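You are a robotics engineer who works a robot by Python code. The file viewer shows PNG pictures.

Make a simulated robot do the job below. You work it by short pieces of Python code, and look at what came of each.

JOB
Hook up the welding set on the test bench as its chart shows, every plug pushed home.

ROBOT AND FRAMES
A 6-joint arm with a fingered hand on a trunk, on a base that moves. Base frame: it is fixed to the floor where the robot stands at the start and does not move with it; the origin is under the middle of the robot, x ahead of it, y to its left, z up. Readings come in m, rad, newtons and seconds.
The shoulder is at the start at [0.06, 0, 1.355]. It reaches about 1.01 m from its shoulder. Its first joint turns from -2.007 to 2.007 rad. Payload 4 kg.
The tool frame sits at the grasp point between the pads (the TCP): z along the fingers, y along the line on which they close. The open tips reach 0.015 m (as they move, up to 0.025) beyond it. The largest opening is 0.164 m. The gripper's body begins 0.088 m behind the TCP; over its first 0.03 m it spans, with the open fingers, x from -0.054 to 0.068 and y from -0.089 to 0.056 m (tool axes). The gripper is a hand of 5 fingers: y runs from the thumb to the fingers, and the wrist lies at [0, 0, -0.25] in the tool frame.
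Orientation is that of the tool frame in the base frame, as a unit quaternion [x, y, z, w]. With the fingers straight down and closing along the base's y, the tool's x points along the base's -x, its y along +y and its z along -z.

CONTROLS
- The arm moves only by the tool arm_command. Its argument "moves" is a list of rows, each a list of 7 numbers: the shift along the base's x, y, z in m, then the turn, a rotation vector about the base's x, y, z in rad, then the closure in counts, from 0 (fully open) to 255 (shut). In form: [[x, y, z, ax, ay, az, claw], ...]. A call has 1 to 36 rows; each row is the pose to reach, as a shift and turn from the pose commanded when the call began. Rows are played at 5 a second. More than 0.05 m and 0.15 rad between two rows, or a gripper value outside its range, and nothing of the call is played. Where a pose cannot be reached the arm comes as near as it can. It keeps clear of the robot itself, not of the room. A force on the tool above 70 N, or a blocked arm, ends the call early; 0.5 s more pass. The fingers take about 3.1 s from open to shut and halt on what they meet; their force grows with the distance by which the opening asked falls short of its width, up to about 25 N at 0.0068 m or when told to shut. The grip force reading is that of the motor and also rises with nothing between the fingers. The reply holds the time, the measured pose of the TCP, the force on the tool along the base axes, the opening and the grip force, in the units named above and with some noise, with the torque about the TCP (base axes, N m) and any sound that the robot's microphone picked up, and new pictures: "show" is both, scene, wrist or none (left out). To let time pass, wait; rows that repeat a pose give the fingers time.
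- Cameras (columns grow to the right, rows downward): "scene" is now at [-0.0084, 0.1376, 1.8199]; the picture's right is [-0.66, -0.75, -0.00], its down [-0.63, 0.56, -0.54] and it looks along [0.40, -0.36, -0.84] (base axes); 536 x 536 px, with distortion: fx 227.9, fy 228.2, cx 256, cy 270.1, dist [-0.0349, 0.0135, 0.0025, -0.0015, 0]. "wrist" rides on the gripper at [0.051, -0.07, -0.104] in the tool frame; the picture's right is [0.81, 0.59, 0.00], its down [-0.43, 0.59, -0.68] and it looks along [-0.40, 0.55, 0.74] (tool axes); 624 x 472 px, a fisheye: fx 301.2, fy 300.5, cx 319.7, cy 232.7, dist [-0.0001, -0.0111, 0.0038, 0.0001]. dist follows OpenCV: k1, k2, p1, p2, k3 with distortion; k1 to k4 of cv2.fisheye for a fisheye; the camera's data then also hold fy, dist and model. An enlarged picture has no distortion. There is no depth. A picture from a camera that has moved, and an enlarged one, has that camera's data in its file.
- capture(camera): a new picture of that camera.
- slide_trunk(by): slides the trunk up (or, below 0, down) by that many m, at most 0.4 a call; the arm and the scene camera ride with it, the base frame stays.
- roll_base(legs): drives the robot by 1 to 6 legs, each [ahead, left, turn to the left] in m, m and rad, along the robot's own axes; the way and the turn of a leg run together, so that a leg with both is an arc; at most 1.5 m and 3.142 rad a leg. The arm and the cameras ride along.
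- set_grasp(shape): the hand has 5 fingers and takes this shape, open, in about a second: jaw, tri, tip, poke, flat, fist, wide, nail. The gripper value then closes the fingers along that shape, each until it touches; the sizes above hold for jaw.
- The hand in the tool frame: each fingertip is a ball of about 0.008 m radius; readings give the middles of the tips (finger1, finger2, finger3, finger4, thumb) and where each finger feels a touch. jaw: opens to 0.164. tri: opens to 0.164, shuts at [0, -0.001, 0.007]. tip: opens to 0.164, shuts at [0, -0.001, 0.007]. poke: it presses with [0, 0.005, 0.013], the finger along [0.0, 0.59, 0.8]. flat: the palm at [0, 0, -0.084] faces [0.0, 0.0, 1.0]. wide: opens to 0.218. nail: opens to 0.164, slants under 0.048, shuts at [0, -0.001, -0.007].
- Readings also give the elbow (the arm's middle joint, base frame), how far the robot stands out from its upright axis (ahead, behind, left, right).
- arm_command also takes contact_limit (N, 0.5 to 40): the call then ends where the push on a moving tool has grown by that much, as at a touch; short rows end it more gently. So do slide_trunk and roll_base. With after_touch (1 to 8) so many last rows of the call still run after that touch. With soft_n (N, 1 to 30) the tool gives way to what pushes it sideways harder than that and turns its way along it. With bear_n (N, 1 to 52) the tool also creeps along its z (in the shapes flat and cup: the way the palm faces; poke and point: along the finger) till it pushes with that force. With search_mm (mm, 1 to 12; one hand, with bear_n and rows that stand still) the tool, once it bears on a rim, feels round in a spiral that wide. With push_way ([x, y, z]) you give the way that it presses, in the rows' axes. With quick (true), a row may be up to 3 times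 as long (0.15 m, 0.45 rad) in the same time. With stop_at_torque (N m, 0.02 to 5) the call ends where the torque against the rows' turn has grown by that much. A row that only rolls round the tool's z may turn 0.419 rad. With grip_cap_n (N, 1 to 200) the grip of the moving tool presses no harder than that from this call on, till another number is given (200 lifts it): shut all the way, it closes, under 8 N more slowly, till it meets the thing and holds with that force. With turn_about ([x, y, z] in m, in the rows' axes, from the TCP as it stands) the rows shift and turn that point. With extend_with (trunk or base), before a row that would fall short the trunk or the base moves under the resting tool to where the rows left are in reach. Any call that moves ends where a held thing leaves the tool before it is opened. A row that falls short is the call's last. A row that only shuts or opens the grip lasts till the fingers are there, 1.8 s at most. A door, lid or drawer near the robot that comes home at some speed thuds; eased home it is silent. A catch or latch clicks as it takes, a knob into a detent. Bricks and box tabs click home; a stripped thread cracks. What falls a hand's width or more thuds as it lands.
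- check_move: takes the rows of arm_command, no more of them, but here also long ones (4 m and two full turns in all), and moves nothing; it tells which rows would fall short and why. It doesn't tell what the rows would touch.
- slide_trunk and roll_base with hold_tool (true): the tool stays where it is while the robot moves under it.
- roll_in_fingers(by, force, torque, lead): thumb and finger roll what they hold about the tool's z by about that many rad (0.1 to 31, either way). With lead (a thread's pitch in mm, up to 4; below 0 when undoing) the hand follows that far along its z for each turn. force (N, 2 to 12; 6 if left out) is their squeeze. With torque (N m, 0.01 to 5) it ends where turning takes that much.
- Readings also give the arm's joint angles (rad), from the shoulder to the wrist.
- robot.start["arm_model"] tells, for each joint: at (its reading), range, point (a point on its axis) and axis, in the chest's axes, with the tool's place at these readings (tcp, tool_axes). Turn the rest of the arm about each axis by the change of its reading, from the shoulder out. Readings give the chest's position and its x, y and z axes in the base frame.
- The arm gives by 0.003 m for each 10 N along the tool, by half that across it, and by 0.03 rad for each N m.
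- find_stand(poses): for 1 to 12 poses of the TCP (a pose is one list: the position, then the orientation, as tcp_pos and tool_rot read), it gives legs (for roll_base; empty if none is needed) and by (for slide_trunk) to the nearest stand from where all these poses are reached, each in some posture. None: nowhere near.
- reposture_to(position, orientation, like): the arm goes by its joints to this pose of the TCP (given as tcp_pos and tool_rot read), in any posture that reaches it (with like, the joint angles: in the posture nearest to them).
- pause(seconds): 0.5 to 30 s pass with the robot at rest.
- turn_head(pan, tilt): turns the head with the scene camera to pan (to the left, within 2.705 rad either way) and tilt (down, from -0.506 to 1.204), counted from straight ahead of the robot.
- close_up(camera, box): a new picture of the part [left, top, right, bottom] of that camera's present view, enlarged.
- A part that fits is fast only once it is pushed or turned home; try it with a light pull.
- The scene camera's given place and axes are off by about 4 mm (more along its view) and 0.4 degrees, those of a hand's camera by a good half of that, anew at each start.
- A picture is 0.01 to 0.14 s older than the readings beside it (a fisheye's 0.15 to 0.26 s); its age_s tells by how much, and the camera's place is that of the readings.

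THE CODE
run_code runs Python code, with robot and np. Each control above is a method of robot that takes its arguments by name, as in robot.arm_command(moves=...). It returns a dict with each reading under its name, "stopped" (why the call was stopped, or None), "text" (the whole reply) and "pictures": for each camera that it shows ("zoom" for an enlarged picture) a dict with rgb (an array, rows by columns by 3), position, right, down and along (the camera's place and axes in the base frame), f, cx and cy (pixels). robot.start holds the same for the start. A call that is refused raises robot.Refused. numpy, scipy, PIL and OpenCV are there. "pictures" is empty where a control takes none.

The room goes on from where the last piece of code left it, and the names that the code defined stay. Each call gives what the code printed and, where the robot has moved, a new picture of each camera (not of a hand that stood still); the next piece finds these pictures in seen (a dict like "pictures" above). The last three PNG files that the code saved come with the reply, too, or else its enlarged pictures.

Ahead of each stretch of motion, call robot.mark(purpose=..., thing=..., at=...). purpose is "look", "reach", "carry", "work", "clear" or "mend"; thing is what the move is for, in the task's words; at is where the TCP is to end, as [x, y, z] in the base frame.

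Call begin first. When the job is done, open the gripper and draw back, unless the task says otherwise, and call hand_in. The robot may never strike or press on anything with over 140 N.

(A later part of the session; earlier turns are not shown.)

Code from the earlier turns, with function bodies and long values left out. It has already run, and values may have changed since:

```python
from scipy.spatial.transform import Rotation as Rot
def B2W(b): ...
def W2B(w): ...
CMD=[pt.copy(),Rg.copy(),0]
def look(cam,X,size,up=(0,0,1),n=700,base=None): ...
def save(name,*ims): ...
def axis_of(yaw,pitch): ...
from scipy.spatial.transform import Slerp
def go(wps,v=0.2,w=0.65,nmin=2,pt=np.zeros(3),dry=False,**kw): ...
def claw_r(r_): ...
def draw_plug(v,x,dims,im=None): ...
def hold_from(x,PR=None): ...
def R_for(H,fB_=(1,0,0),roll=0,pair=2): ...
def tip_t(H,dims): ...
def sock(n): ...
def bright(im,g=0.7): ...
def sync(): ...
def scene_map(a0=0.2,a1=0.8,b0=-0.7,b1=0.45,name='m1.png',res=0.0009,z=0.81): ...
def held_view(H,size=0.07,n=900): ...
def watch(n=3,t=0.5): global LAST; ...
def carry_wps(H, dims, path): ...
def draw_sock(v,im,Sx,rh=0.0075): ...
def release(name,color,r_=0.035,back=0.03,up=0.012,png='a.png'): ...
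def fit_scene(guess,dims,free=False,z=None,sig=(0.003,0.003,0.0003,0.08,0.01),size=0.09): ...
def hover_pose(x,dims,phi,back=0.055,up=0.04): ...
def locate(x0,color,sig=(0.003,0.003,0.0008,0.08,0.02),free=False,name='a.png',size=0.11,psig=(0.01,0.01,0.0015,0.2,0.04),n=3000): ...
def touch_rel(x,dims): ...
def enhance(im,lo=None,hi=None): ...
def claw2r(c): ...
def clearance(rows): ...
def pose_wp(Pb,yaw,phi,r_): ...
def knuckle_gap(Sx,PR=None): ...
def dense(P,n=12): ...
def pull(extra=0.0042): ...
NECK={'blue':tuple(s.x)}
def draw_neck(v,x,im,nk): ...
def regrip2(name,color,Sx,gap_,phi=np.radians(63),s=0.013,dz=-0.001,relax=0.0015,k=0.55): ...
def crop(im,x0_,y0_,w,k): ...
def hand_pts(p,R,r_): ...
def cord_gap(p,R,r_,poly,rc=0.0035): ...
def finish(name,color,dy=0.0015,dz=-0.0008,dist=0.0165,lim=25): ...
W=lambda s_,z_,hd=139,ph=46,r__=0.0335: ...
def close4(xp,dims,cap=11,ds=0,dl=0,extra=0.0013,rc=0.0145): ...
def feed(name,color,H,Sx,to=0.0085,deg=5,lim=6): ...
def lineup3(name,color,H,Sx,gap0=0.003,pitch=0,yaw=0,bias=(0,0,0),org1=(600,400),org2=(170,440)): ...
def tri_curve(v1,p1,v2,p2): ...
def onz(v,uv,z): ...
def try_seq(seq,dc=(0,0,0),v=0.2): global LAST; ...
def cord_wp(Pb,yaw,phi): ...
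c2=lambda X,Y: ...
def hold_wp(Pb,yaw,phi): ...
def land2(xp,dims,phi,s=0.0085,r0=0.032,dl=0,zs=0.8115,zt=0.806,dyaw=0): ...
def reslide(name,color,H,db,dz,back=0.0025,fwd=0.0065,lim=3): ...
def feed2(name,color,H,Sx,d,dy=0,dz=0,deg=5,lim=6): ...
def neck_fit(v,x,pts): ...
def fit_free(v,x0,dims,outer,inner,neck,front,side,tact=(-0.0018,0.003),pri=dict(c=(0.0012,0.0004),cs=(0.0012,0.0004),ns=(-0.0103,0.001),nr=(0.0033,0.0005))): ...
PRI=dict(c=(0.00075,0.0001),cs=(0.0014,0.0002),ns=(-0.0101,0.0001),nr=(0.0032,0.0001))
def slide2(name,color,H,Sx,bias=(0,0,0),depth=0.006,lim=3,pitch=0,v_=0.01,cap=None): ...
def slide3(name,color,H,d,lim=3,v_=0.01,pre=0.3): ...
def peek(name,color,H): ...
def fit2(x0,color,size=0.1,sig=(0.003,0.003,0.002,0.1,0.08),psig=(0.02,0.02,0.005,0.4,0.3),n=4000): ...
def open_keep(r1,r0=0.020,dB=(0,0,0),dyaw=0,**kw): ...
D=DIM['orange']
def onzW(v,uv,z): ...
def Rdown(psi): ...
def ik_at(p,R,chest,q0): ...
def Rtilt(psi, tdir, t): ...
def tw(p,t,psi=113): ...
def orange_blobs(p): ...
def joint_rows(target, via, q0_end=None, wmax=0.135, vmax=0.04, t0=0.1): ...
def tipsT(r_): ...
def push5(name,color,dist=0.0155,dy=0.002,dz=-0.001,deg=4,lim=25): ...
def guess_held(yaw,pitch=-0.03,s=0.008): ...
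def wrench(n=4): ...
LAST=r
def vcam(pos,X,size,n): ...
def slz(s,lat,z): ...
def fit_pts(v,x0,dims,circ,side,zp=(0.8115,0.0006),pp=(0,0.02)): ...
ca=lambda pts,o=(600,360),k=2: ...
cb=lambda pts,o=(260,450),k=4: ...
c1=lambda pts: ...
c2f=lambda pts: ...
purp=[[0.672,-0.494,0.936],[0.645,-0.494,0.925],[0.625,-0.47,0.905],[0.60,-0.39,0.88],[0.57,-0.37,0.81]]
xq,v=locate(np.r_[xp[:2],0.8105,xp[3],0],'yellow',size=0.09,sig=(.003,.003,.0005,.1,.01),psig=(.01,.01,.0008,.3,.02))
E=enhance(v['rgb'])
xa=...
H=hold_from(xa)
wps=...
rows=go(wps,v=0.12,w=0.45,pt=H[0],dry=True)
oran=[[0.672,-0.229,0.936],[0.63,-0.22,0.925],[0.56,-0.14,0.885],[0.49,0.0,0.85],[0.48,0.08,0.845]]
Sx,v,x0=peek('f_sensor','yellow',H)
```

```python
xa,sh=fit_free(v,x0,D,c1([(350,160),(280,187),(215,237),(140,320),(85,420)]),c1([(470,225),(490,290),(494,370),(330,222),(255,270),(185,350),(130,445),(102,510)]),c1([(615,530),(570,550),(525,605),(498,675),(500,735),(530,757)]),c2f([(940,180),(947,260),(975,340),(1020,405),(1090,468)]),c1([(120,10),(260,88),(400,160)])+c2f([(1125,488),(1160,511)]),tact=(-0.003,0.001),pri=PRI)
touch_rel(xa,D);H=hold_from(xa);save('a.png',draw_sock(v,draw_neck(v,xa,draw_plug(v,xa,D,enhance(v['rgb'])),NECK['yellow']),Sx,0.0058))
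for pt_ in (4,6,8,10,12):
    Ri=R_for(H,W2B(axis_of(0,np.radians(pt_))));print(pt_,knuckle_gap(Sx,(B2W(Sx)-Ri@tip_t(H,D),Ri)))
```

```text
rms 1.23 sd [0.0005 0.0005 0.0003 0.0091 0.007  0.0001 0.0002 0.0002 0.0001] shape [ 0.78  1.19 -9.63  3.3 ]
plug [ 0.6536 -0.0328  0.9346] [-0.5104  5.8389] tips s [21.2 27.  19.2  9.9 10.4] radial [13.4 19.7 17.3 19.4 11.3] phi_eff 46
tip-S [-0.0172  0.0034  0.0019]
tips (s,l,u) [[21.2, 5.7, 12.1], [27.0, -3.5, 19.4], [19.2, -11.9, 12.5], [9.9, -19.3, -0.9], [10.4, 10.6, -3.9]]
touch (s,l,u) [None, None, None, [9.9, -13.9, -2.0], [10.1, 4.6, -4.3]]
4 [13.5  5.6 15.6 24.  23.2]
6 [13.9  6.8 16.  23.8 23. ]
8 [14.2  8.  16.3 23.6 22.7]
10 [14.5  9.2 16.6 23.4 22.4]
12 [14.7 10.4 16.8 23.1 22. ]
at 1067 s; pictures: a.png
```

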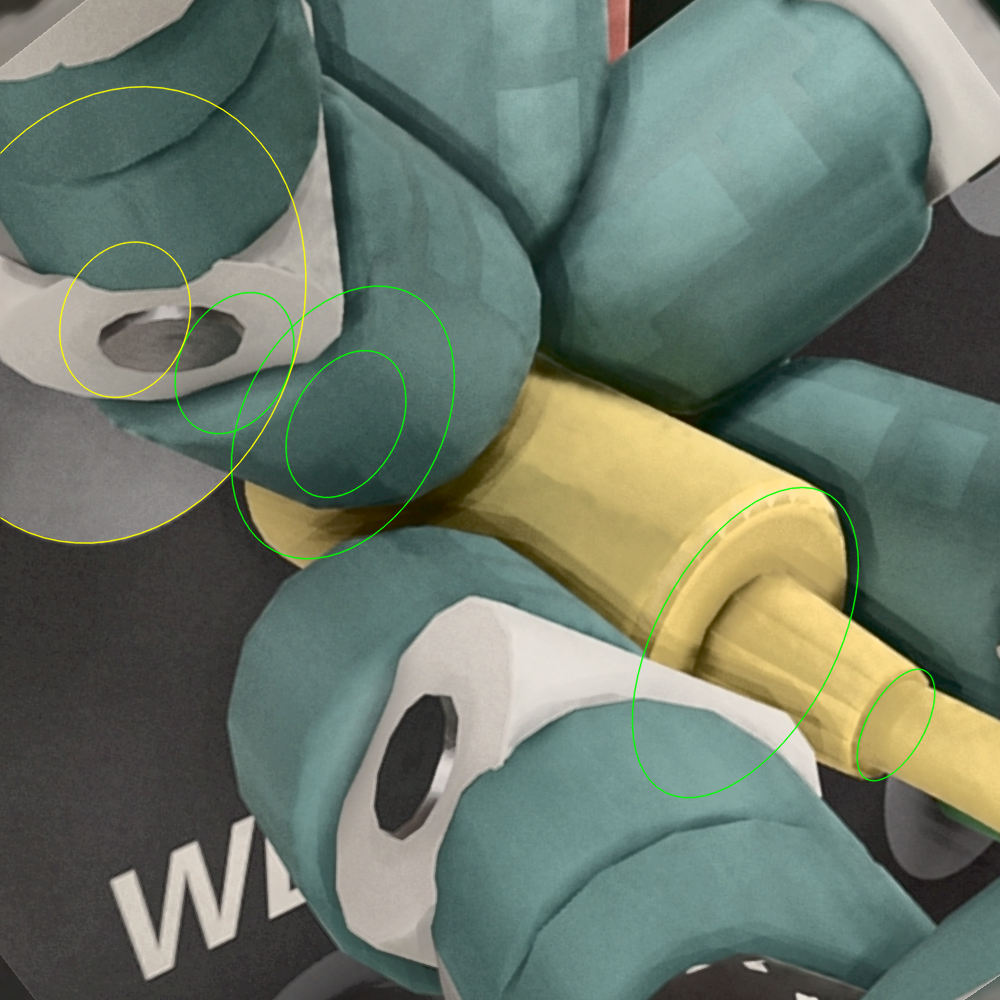

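```python
dS=Sx-sock('f_sensor')
Sx,v,x0=lineup3('f_sensor','yellow',H,Sx,gap0=0.003,pitch=7,yaw=0,org2=(200,440))
```

```text
w 0.0302 ff 7.7 F [0.2, 0.28, -0.3] r [ 9.3 10.3  8.5 22.5 23. ] z [2.1 2.  1.7 4.7 4.8] ang4 186 touch [0, 0, 0, 1, 1]
rings shift [-0.      0.0051  0.0017] {'f_gas': (58, 0.12), 'f_weld': (39, 0.13), 'f_control': (72, 0.27)}
own ring [-0.0003  0.0049  0.0017] [(27, 0.04)]
e [-0.0034 -0.0016 -0.0017] [17.4 10.8 19.5 27.2 26.3] 53.21873322441176
at 1069 s; pictures: scene, wrist, b.png, c.png
```

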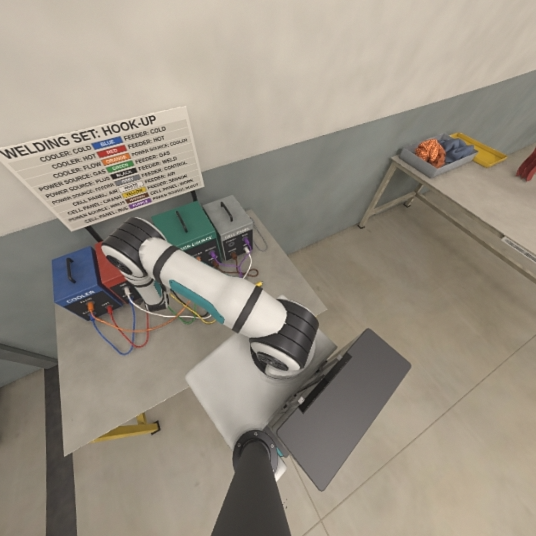

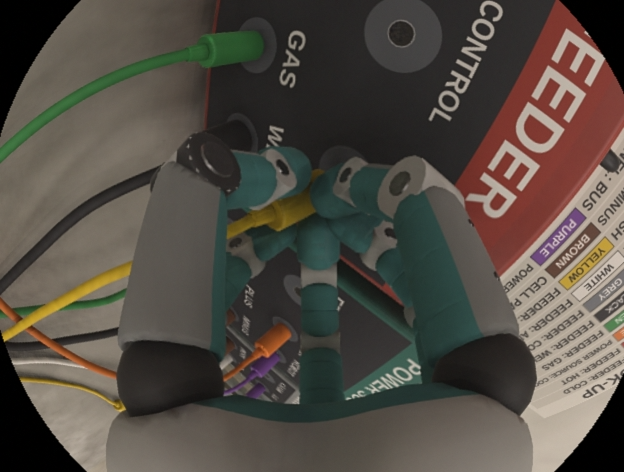

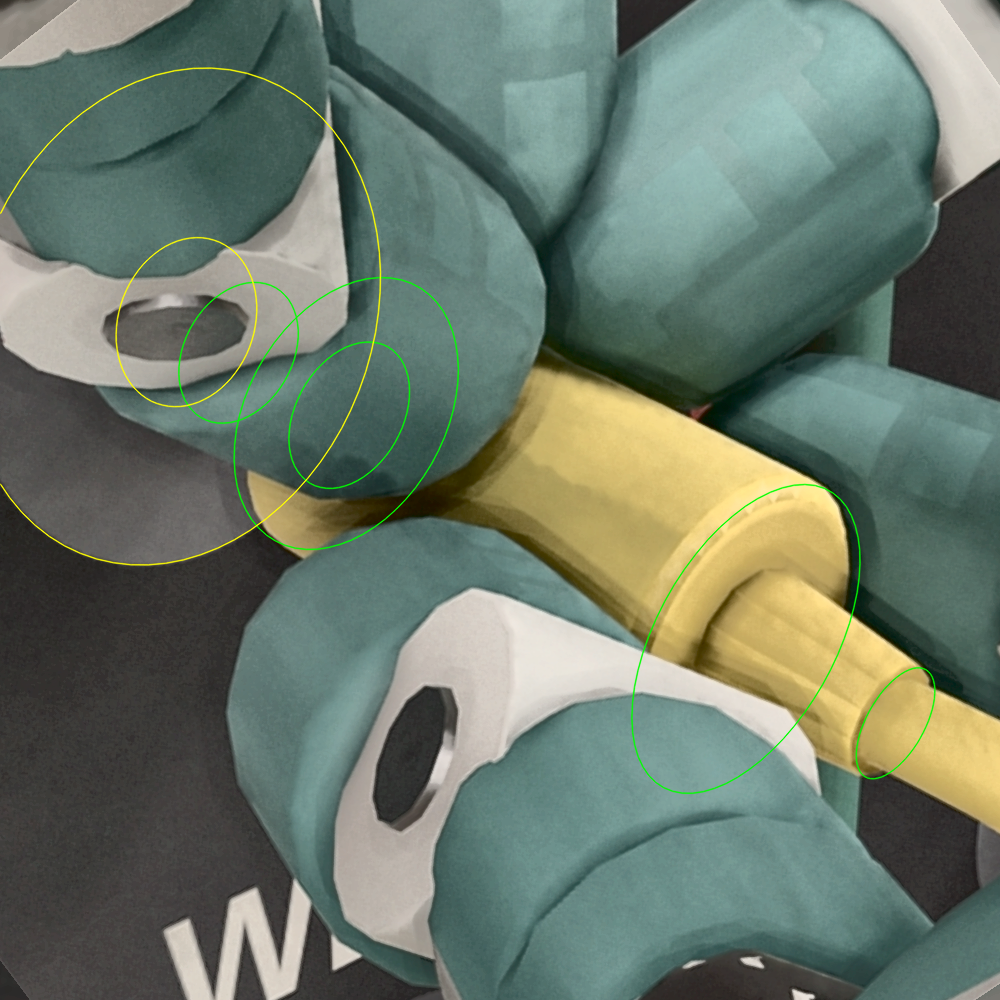

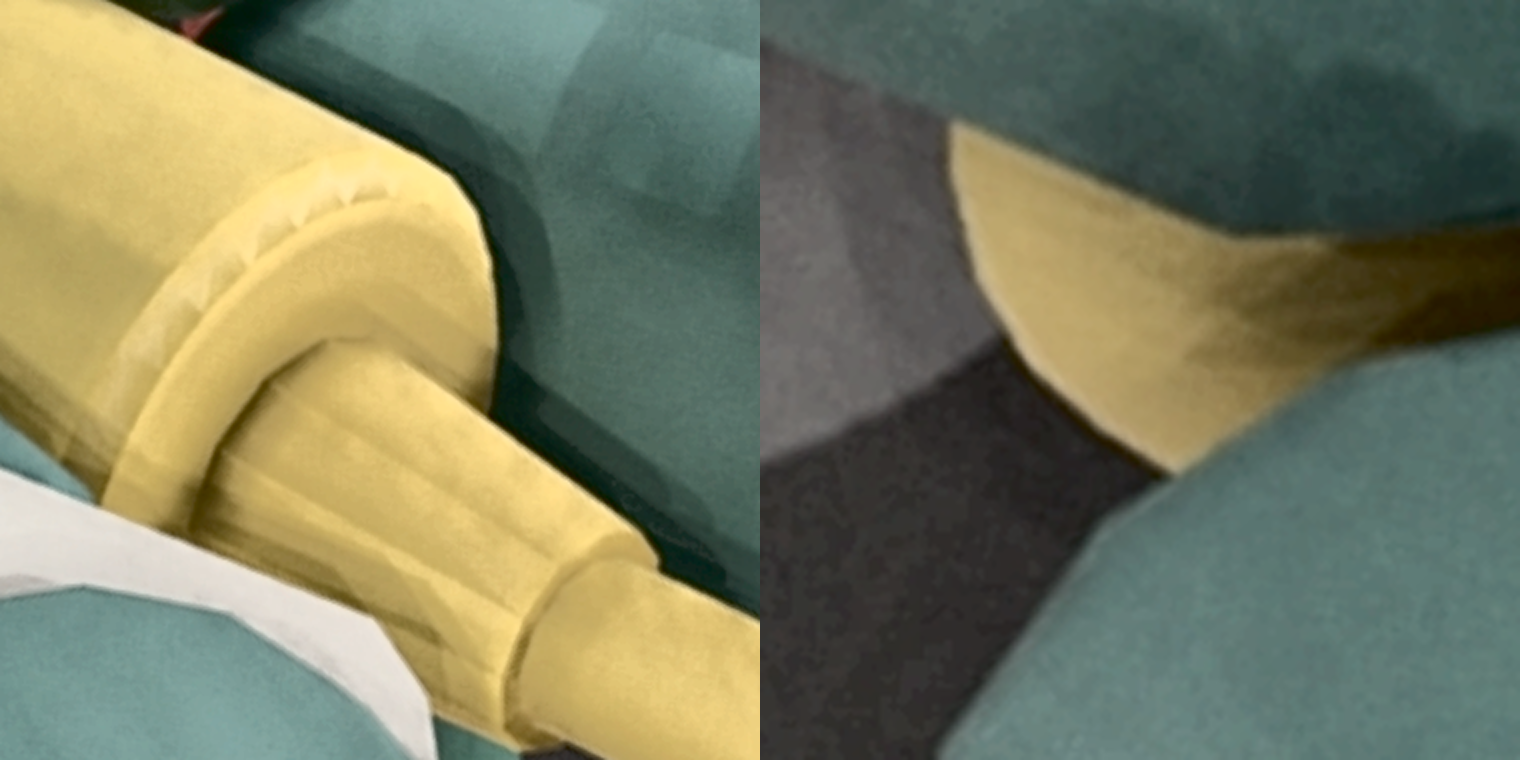

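```python
dS=Sx-sock('f_sensor')
Sx,v,x0=slide3('f_sensor','yellow',H,[0.008,0.0014,0.0014],lim=2.5)
```

```text
STOPPED stopped in row 6: the force on the tool changed by as much as was asked; the commanded pose now lies on the row's line, as far along as the tool got
F [-1.7949  1.6548  0.3   ]
w 0.0295 ff 8.0 F [-0.76, 1.73, -0.4] r [ 9.3 10.6  8.5 24.1 23. ] z [2.1 1.6 1.7 4.7 4.8] ang4 190 touch [0, 0, 0, 1, 1]
rings shift [-0.0001  0.0038  0.001 ] {'f_gas': (58, 0.14), 'f_weld': (35, 0.14), 'f_control': (72, 0.13), 'ps_feeder': (43, 0.17)}
own ring [-0.0002  0.0038  0.0009] [(24, 0.02)]
tip-S if unmoved in hand [-0.0005 -0.001  -0.0001] finger gaps [14.5  8.  16.6 25.5 23.4] phi 53.2
at 1071 s; pictures: scene, wrist, a.png, b.png
```

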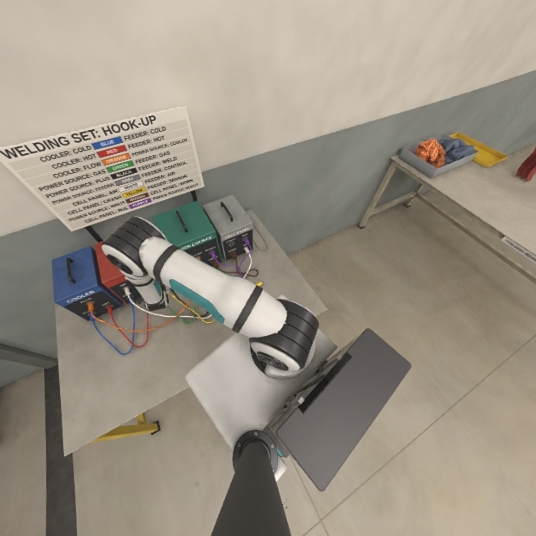

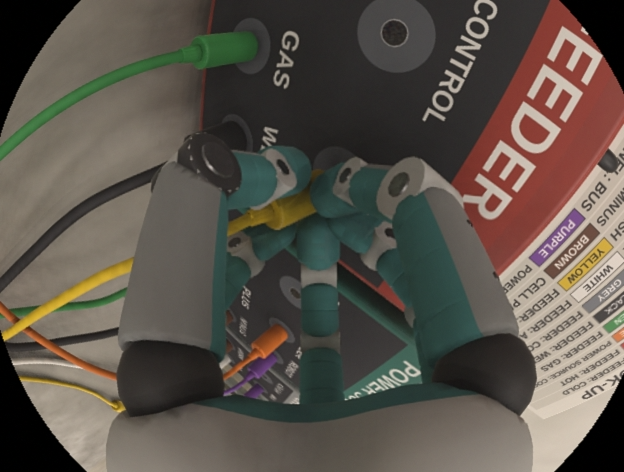

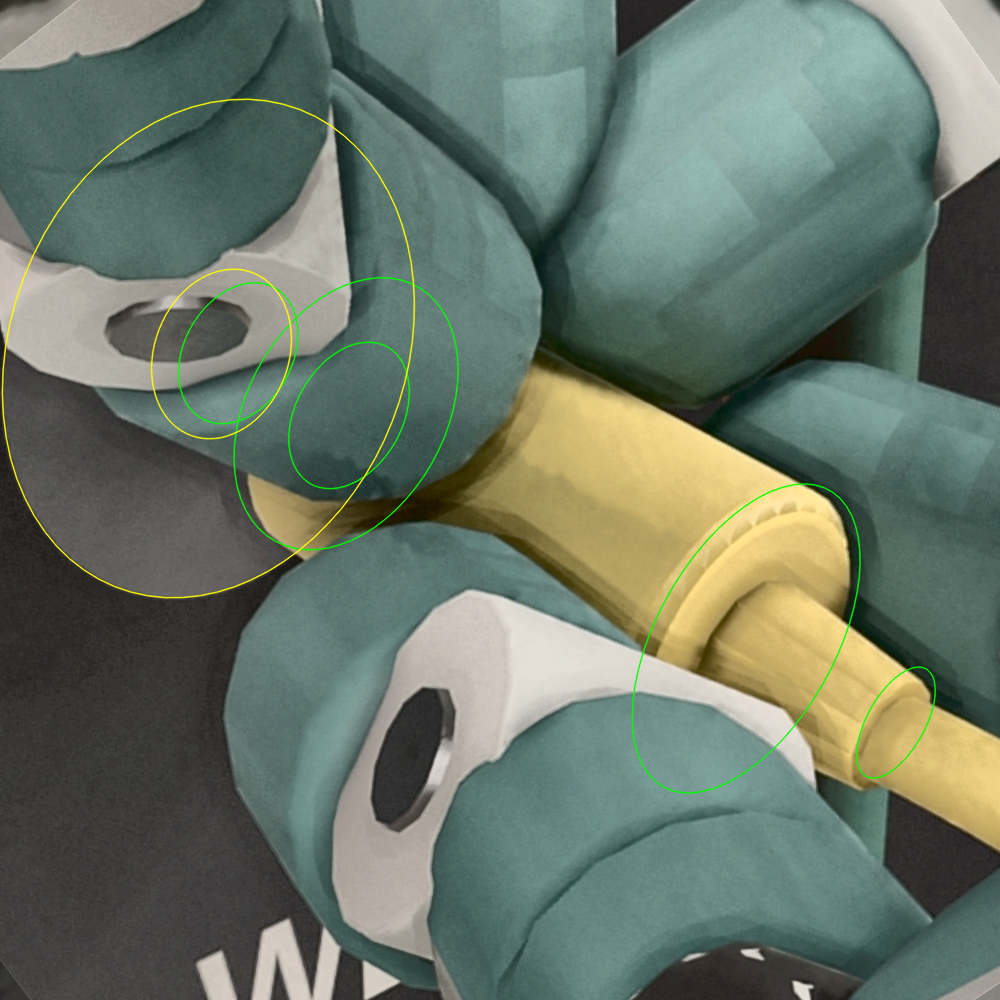

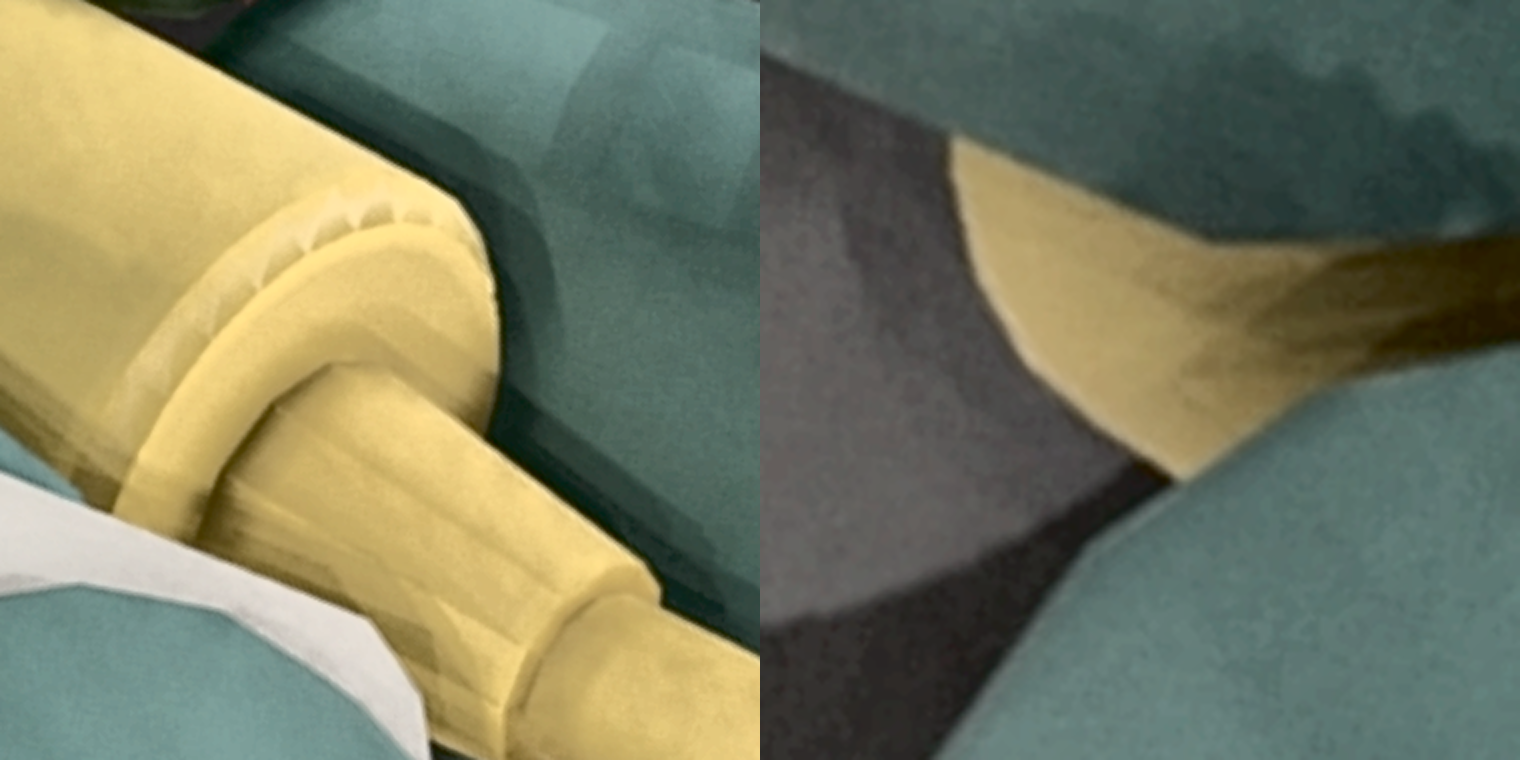

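```python
Sx,v,x0=slide3('f_sensor','yellow',H,[0.0045,0.002,0.0003],lim=2.5,pre=0.05)
```

```text
STOPPED stopped in row 5: the force on the tool changed by as much as was asked; the commanded pose now lies on the row's line, as far along as the tool got
F [-0.1586  1.1937  0.7   ]
w 0.0283 ff 7.5 F [-0.16, 1.05, 0.49] r [ 9.1  9.8  8.5 23.4 23.1] z [3.1 3.8 1.7 5.2 4.7] ang4 188 touch [1, 0, 0, 1, 1]
rings shift [-0.0017  0.0041  0.0015] {'f_gas': (58, 0.29), 'f_control': (72, 0.09), 'ps_feeder': (47, 0.2)}
own ring [-0.0017  0.0041  0.0014] [(20, 0.03)]
tip-S if unmoved in hand [0.0015 0.0013 0.    ] finger gaps [11.9  4.6 14.6 22.6 21.3] phi 53.2
at 1073 s; pictures: scene, wrist, a.png, b.png
```

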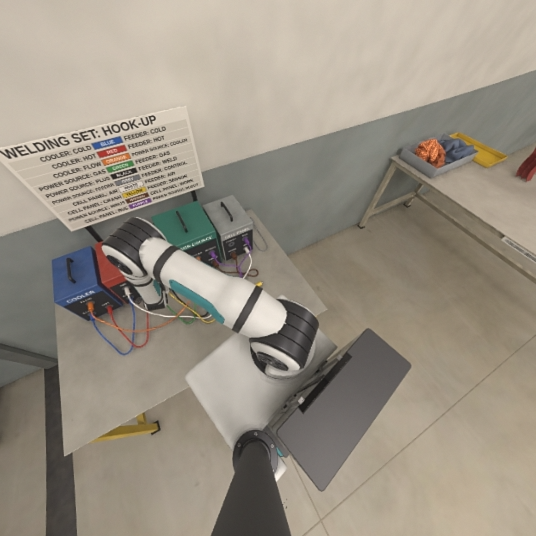

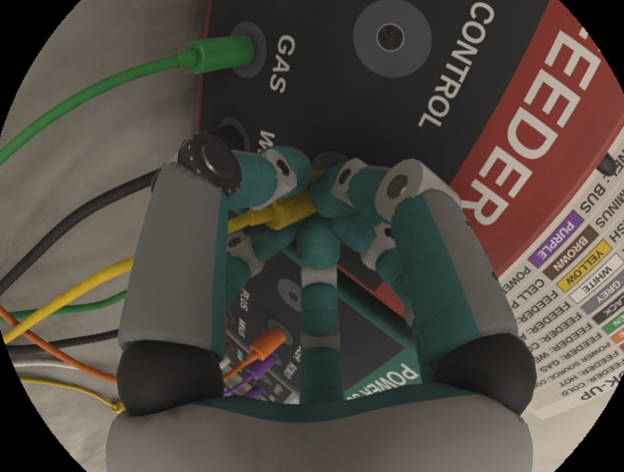

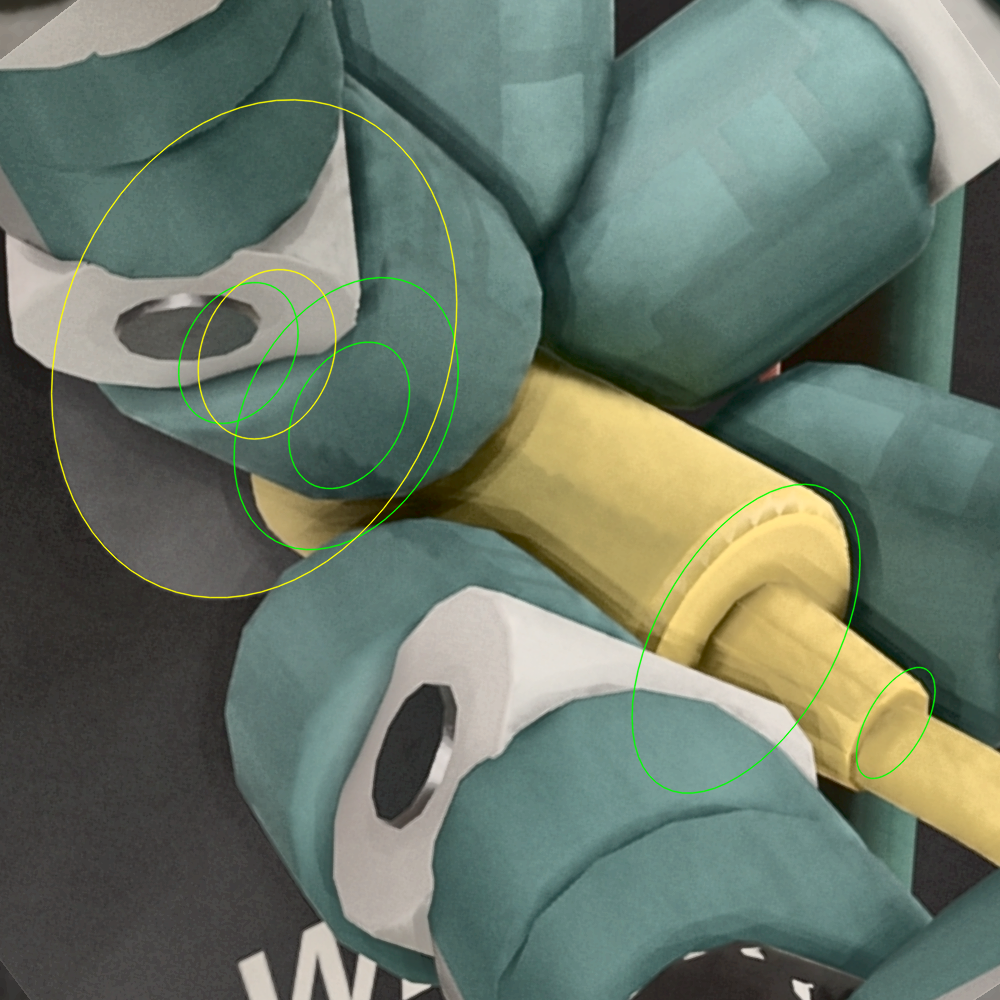

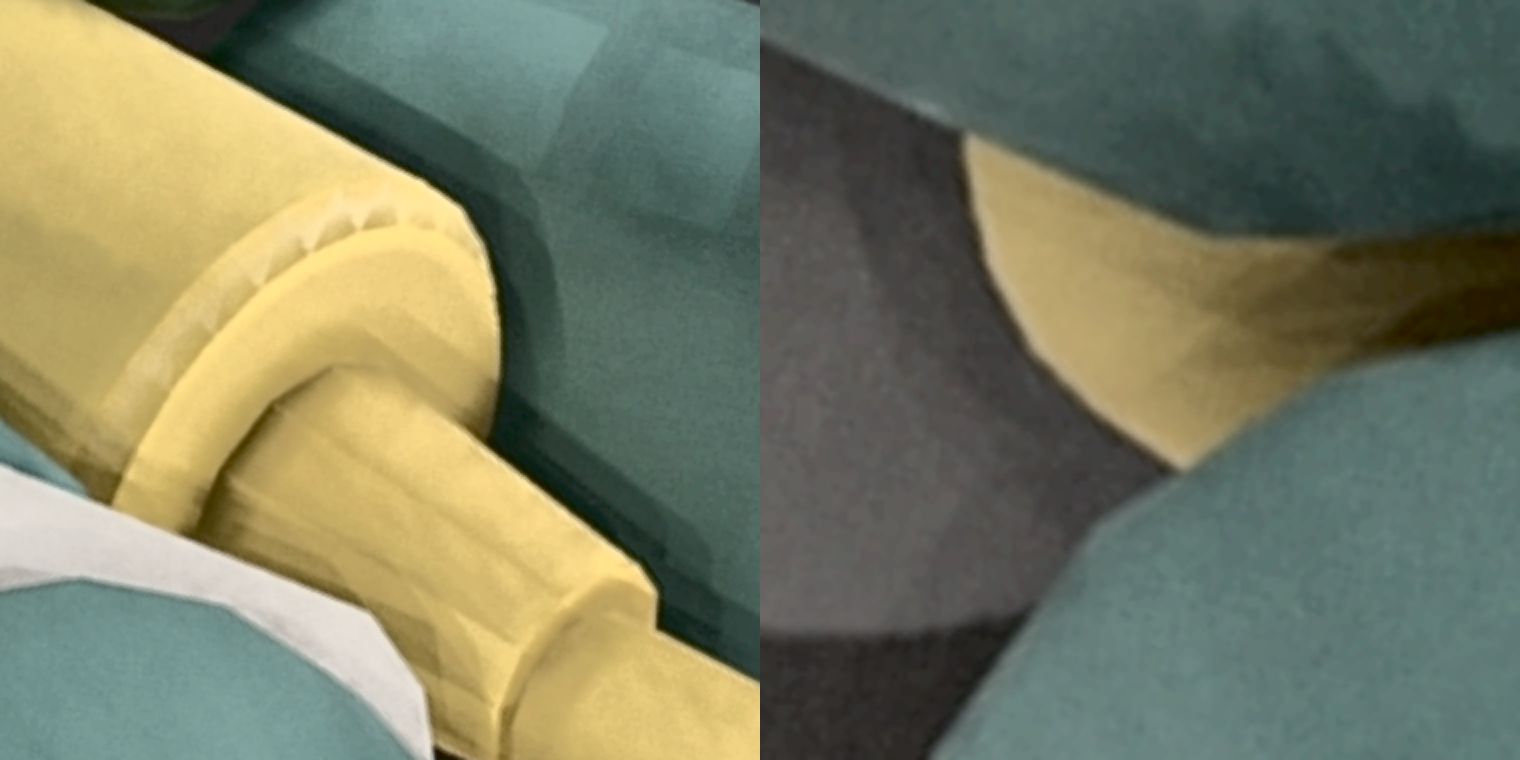

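```python
Sx,g=feed2('f_sensor','yellow',H,Sx,0.005,0.0009,0.003,deg=6);print(g,W2B(LAST['mean force']))
```

```text
w 0.0276 ff 11.0 F [-2.51, 0.44, 0.28] r [ 7.   9.9  7.6 19.8 21.4] z [1.3 3.7 1.4 3.7 4.9] ang4 181 touch [0, 0, 0, 1, 1]
rings shift [-0.0011  0.0036  0.0013] {'f_gas': (57, 0.3), 'f_control': (72, 0.09), 'ps_feeder': (67, 0.14)}
own ring [-0.0012  0.0037  0.0013] [(18, 0.01)]
gaps [11.   4.2 11.9 16.7 15.4] phi 59.362534720877676 rear-S [-0.0389  0.002  -0.0027]
0.004877589871092686 [-2.5461 -0.1062  0.28  ]
at 1075 s; pictures: scene, wrist, b.png
```

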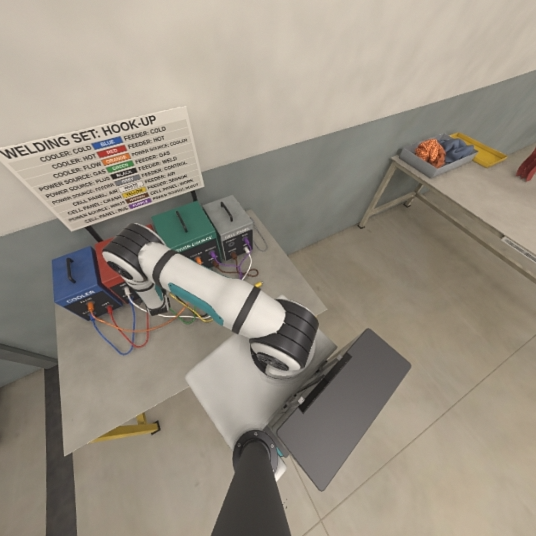

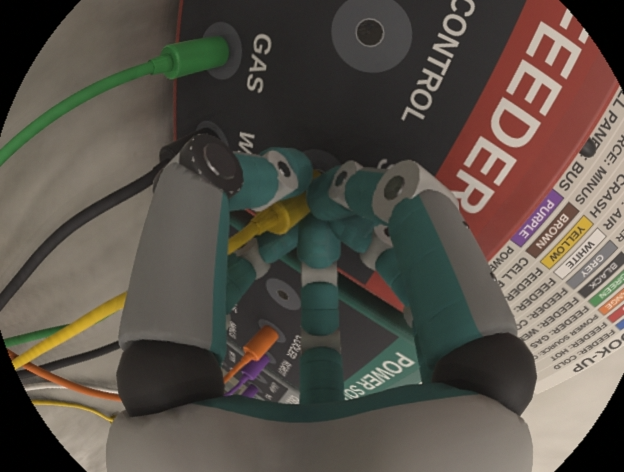

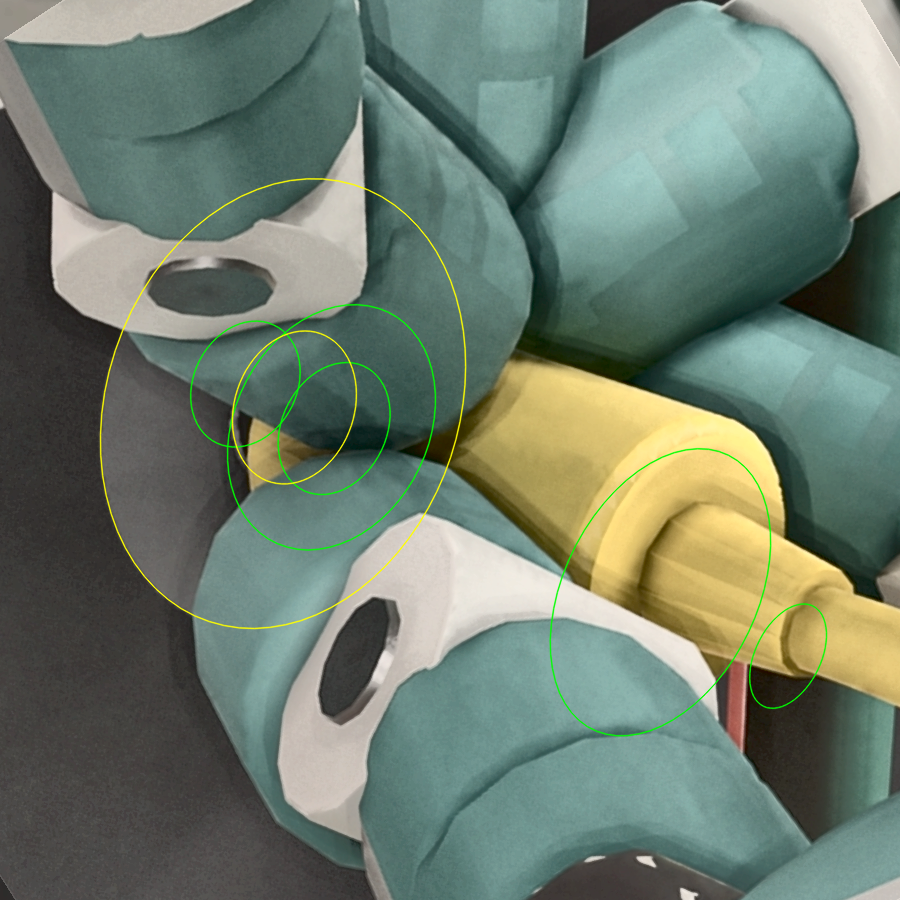

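```python
regrip2('f_sensor','yellow',Sx,0.0065,phi=np.radians(65),relax=0.002,dz=-0.0008);print(W2B(LAST['mean force']))
```

```text
w 0.0194 ff 24.8 F [0.71, -1.31, 4.82] r [11.6 13.3 15.8 20.2 13.3] z [5.8 5.9 6.3 5.2 4.9] ang4 195 touch [1, 1, 1, 1, 1]
tips (s,l,u) [[16.4, 10.6, 4.7], [20.7, -0.3, 13.6], [17.3, -15.6, 5.7], [7.5, -13.1, -12.3], [9.4, 7.2, -7.8]]
touch (s,l,u) [[16.4, 5.4, 3.1], [24.6, -2.5, 8.8], [16.7, -12.1, 3.9], [6.8, -9.9, -8.1], [9.9, 3.6, -6.0]]
[ 0.9734 -1.1281  4.82  ]
at 1079 s; pictures: scene, wrist, a.png
```

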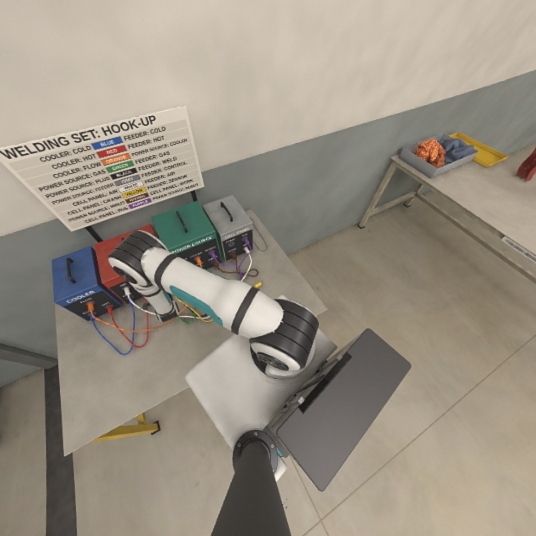

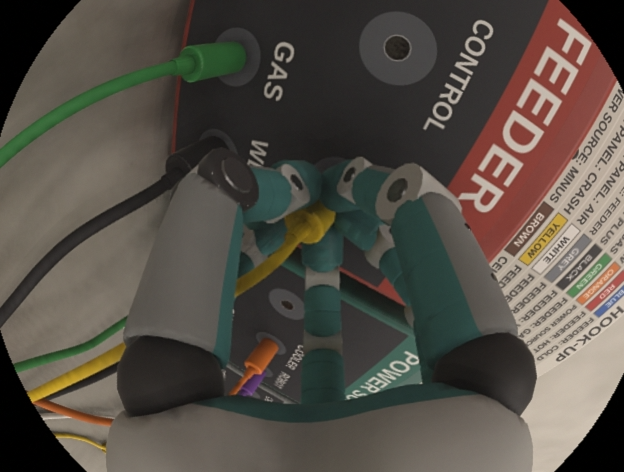

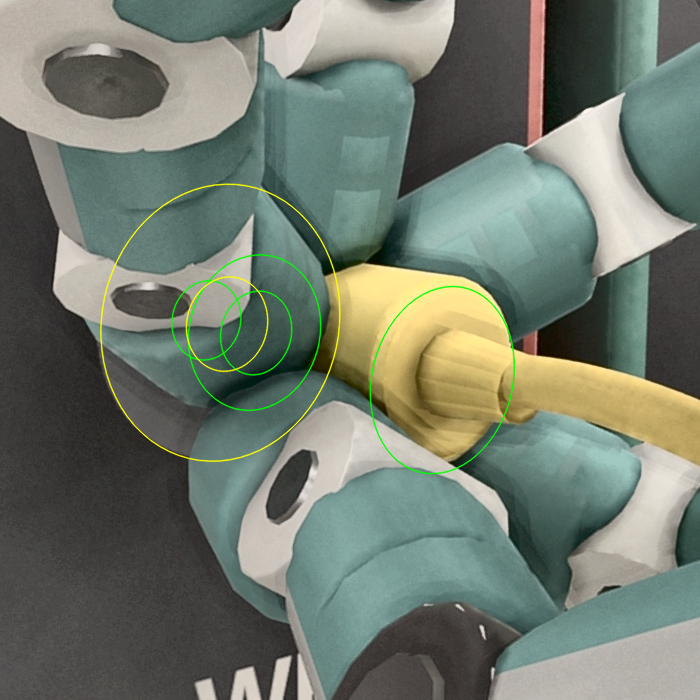

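```python
ok=push5('f_sensor','yellow',dist=0.0155,dy=0.0,dz=0.001,deg=4);watch(1)
```

```text
>> heard: snap
push F [-13.1272  -0.8227   5.5   ] advanced [ 0.0064 -0.0004 -0.0007] snap
w 0.0192 ff 25.7 F [-12.11, 1.79, 5.83] r [10.4 12.3 16.5 20.3 13.3] z [4.9 5.3 5.7 5.4 4.9] ang4 199 touch [1, 1, 1, 1, 1]
at 1082 s; pictures: scene, wrist
```

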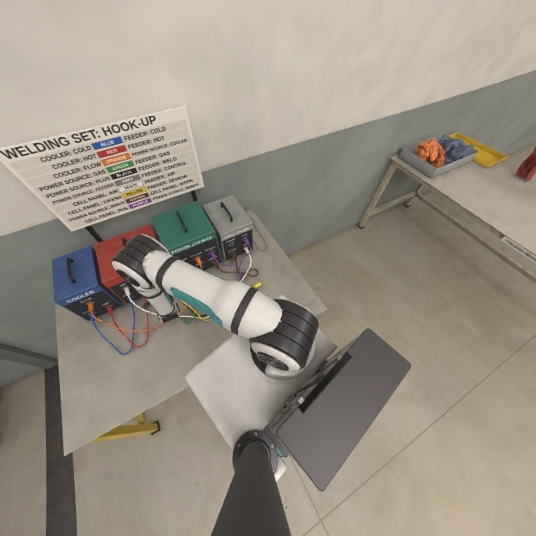

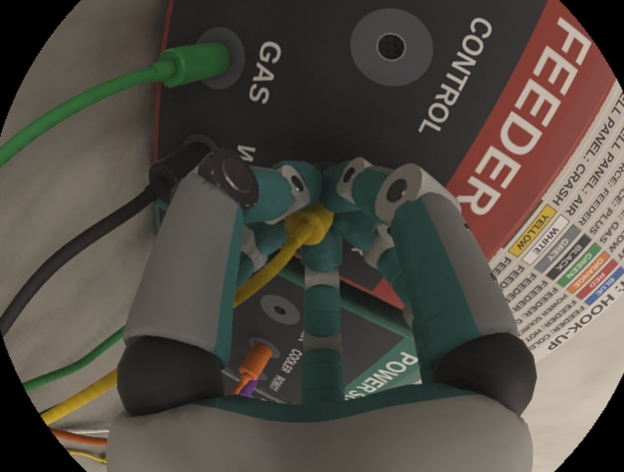

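```python
pull(0.0045);watch(1)
release('f_sensor','yellow',r_=0.035)
scene_map(0.3,0.85,-0.72,0.15,'c.png');
v=look('wrist',B2W(sock('ps_cooler')+dS+[-0.02,0,0]),0.10,n=800);save('b.png',bright(v['rgb'],0.8))
```

```text
pull F [ 5.3881 -0.7669  1.8   ]
w 0.0192 ff 24.4 F [6.43, -2.02, 0.59] r [10.3 12.3 16.5 20.1 13.3] z [4.9 5.3 5.7 4.9 4.9] ang4 192 touch [1, 1, 1, 1, 1]
w 0.0529 ff 0.1 F [0.28, 0.19, -0.24] r [35.2 34.2 34.5 34.3 35.4] z [7.4 5.8 6.9 7.2 7.7] ang4 198 touch []
rings shift [-0.0035  0.003   0.002 ] {'f_gas': (56, 0.35), 'f_control': (72, 0.1), 'f_sensor': (44, 0.07), 'ps_feeder': (61, 0.15)}
n 50 med err mm 0.02
f_sensor yellow front of body minus socket [-0.0033  0.0011  0.0001] angles [0.0927 0.9874]
at 1087 s; pictures: scene, wrist, a.png, c.png, b.png
```

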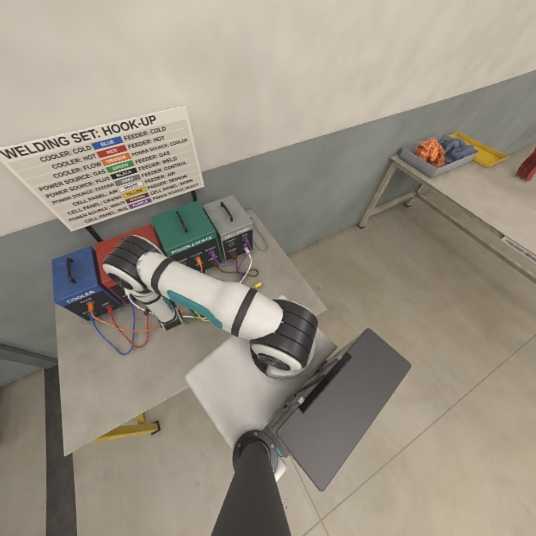

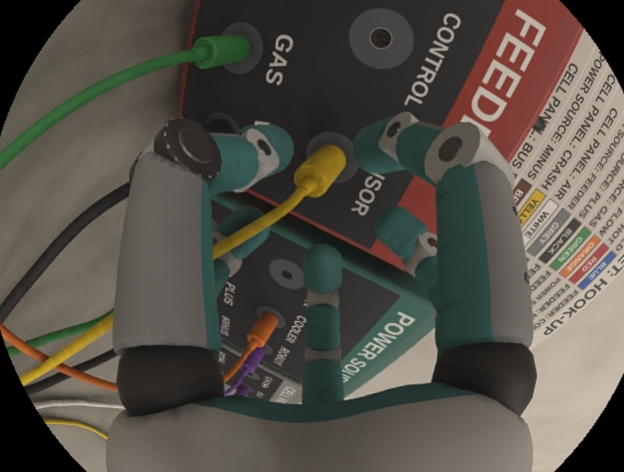

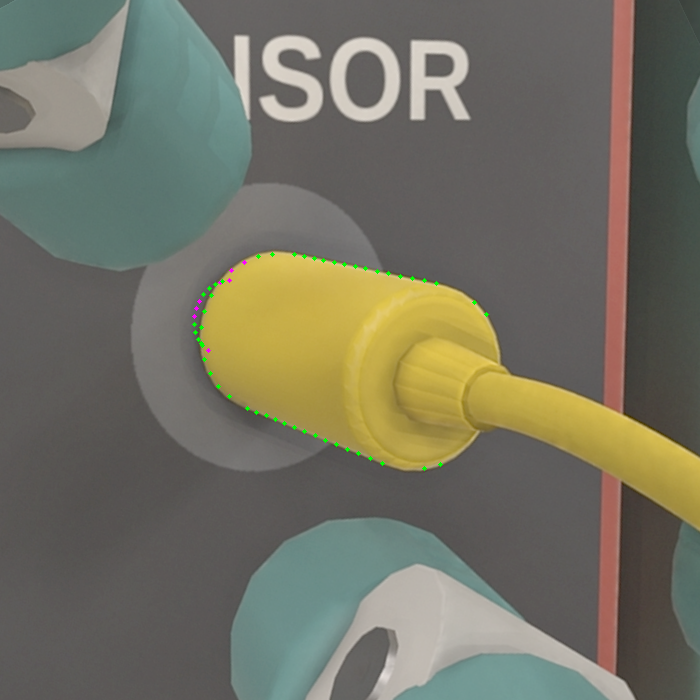

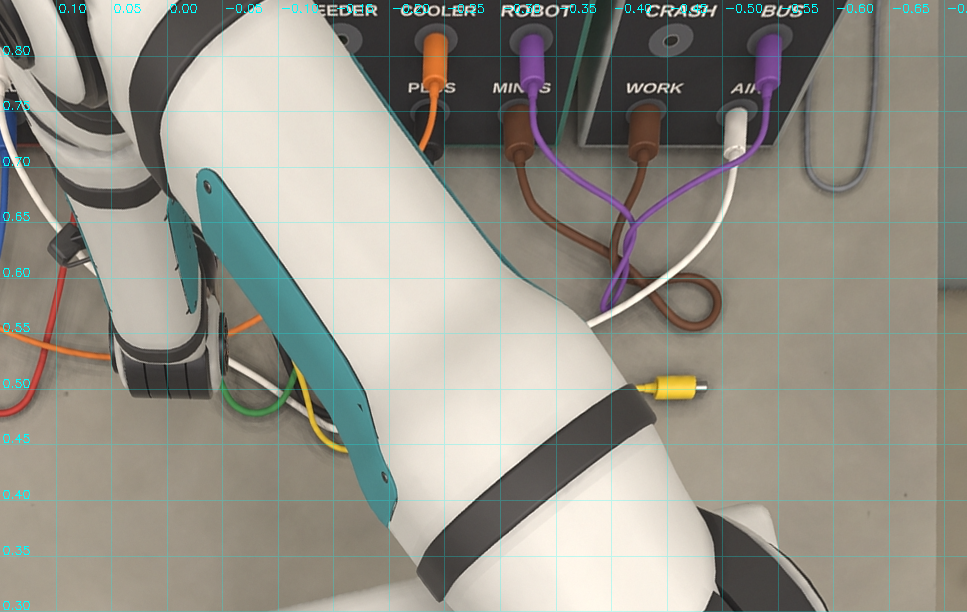

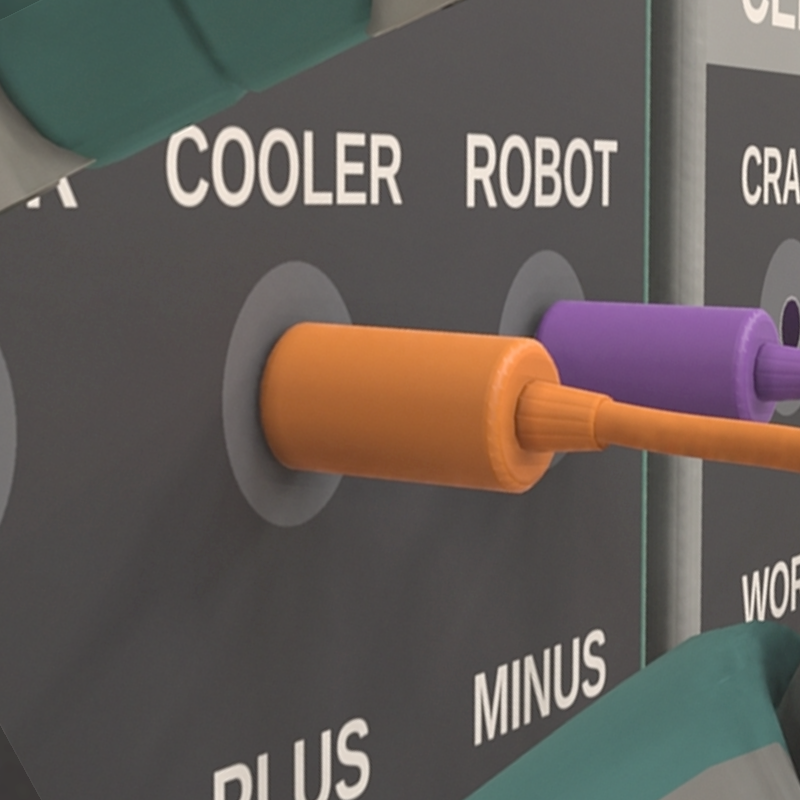

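```python
x,dm,im=fit_scene((0.502,-0.457,-88),D);save('a.png',im);x=x+np.array([-0.002,0.002,0,0,0]);print(x[:3],np.degrees(x[3]))
purp=[[0.672,-0.494,0.936],[0.645,-0.49,0.92],[0.62,-0.45,0.895],[0.602,-0.401,0.88],[0.573,-0.39,0.81],[0.602,-0.401,0.88],[0.62,-0.35,0.895],[0.645,-0.315,0.92],[0.672,-0.305,0.936]]
yel=[[0.672,-0.037,0.936],[0.63,-0.04,0.92],[0.56,-0.075,0.875],[0.48,-0.12,0.82],[0.445,-0.16,0.803],[0.48,-0.33,0.803]]
sync();P0=CMD[0].copy()
hp=hover_pose(x,D,np.radians(46),back=0.04,up=0.04)
sl=Slerp([0,1],Rot.from_matrix([CMD[1],hp[1]]))
wps=[(P0+B2W([-0.05,-0.005,0.03]),sl(0.08).as_matrix(),claw_r(0.036)),(B2W([0.55,-0.22,0.985]),sl(0.5).as_matrix(),hp[2]),(hp[0]+B2W([-0.01,0.04,0.06]),sl(0.92).as_matrix(),hp[2]),hp]
rows=go(wps,v=0.2,w=0.65,dry=True);print(clearance(rows).min(0))
def gaps(rows,polys):
    return [tuple(float(cord_gap(CMD[0]+r_[:3],Rot.from_rotvec(r_[3:6]).as_matrix()@CMD[1],max(claw2r(r_[6]),0.02),p_)[0]) for p_ in polys) for r_ in rows]
print(gaps(rows,[purp,yel,oran]))
g=pose_wp(x[:3]+[0,-0.006,-0.001],np.degrees(x[3]),46,0.034);print(cord_gap(g[0],g[1],0.034,purp))
```

```text
n 67 med err mm 0.03
[ 0.4997 -0.4379  0.8093] -88.48186359753315
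rows 15 maxerr 9.864369029193982e-06 margins [1.362  1.3566 0.4346 1.1598 0.2369 2.2391] min|q6| 0.8034942783678202 end [ 0.0902  1.274   1.8385  1.7025 -0.8035  0.5905]
[0.0378 0.0411]
[(203.9, 7.7, 54.6), (217.4, 25.1, 56.6), (218.4, 38.0, 59.2), (203.4, 44.4, 57.4), (176.3, 56.4, 53.8), (148.4, 74.9, 52.1), (131.9, 94.6, 49.5), (118.5, 116.2, 59.9), (104.7, 131.8, 77.1), (102.4, 122.0, 92.9), (99.3, 111.9, 92.1), (89.2, 100.2, 81.5), (67.9, 83.7, 73.5), (40.6, 62.6, 74.6), (28.4, 52.8, 78.8)]
(np.float64(2.6), 'cam')
at 1087 s; pictures: a.png
```

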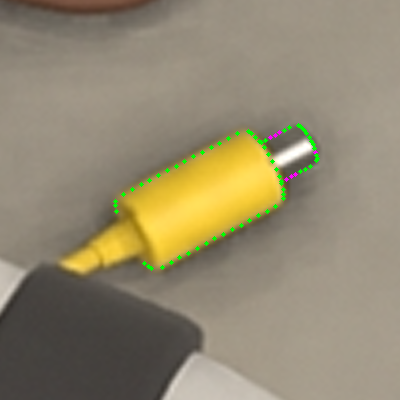

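```python
robot.mark(purpose='reach',thing='second yellow plug',at=[float(c) for c in g[0]])
r=go(wps,v=0.2,w=0.65,quiet=True,grip_cap_n=200);watch(1)
xp,v=locate(np.r_[x[:2],0.8115,x[3],0],'yellow',sig=(.004,.004,.0003,.08,.01),psig=(.01,.01,.0004,.3,.02))
```

```text
w 0.0546 ff 0.1 F [0.2, 0.21, 0.11] r [35.2 35.7 35.6 35.4 36.6] z [7.4 6.5 6.6 7.  6.3] ang4 199 touch []
n 47 med err mm 0.06
yellow [ 0.5031 -0.4343  0.812 ] [-88.9278   0.3673] [0.0093 0.034  0.005  0.0115]
at 1091 s; pictures: scene, wrist, a.png
```

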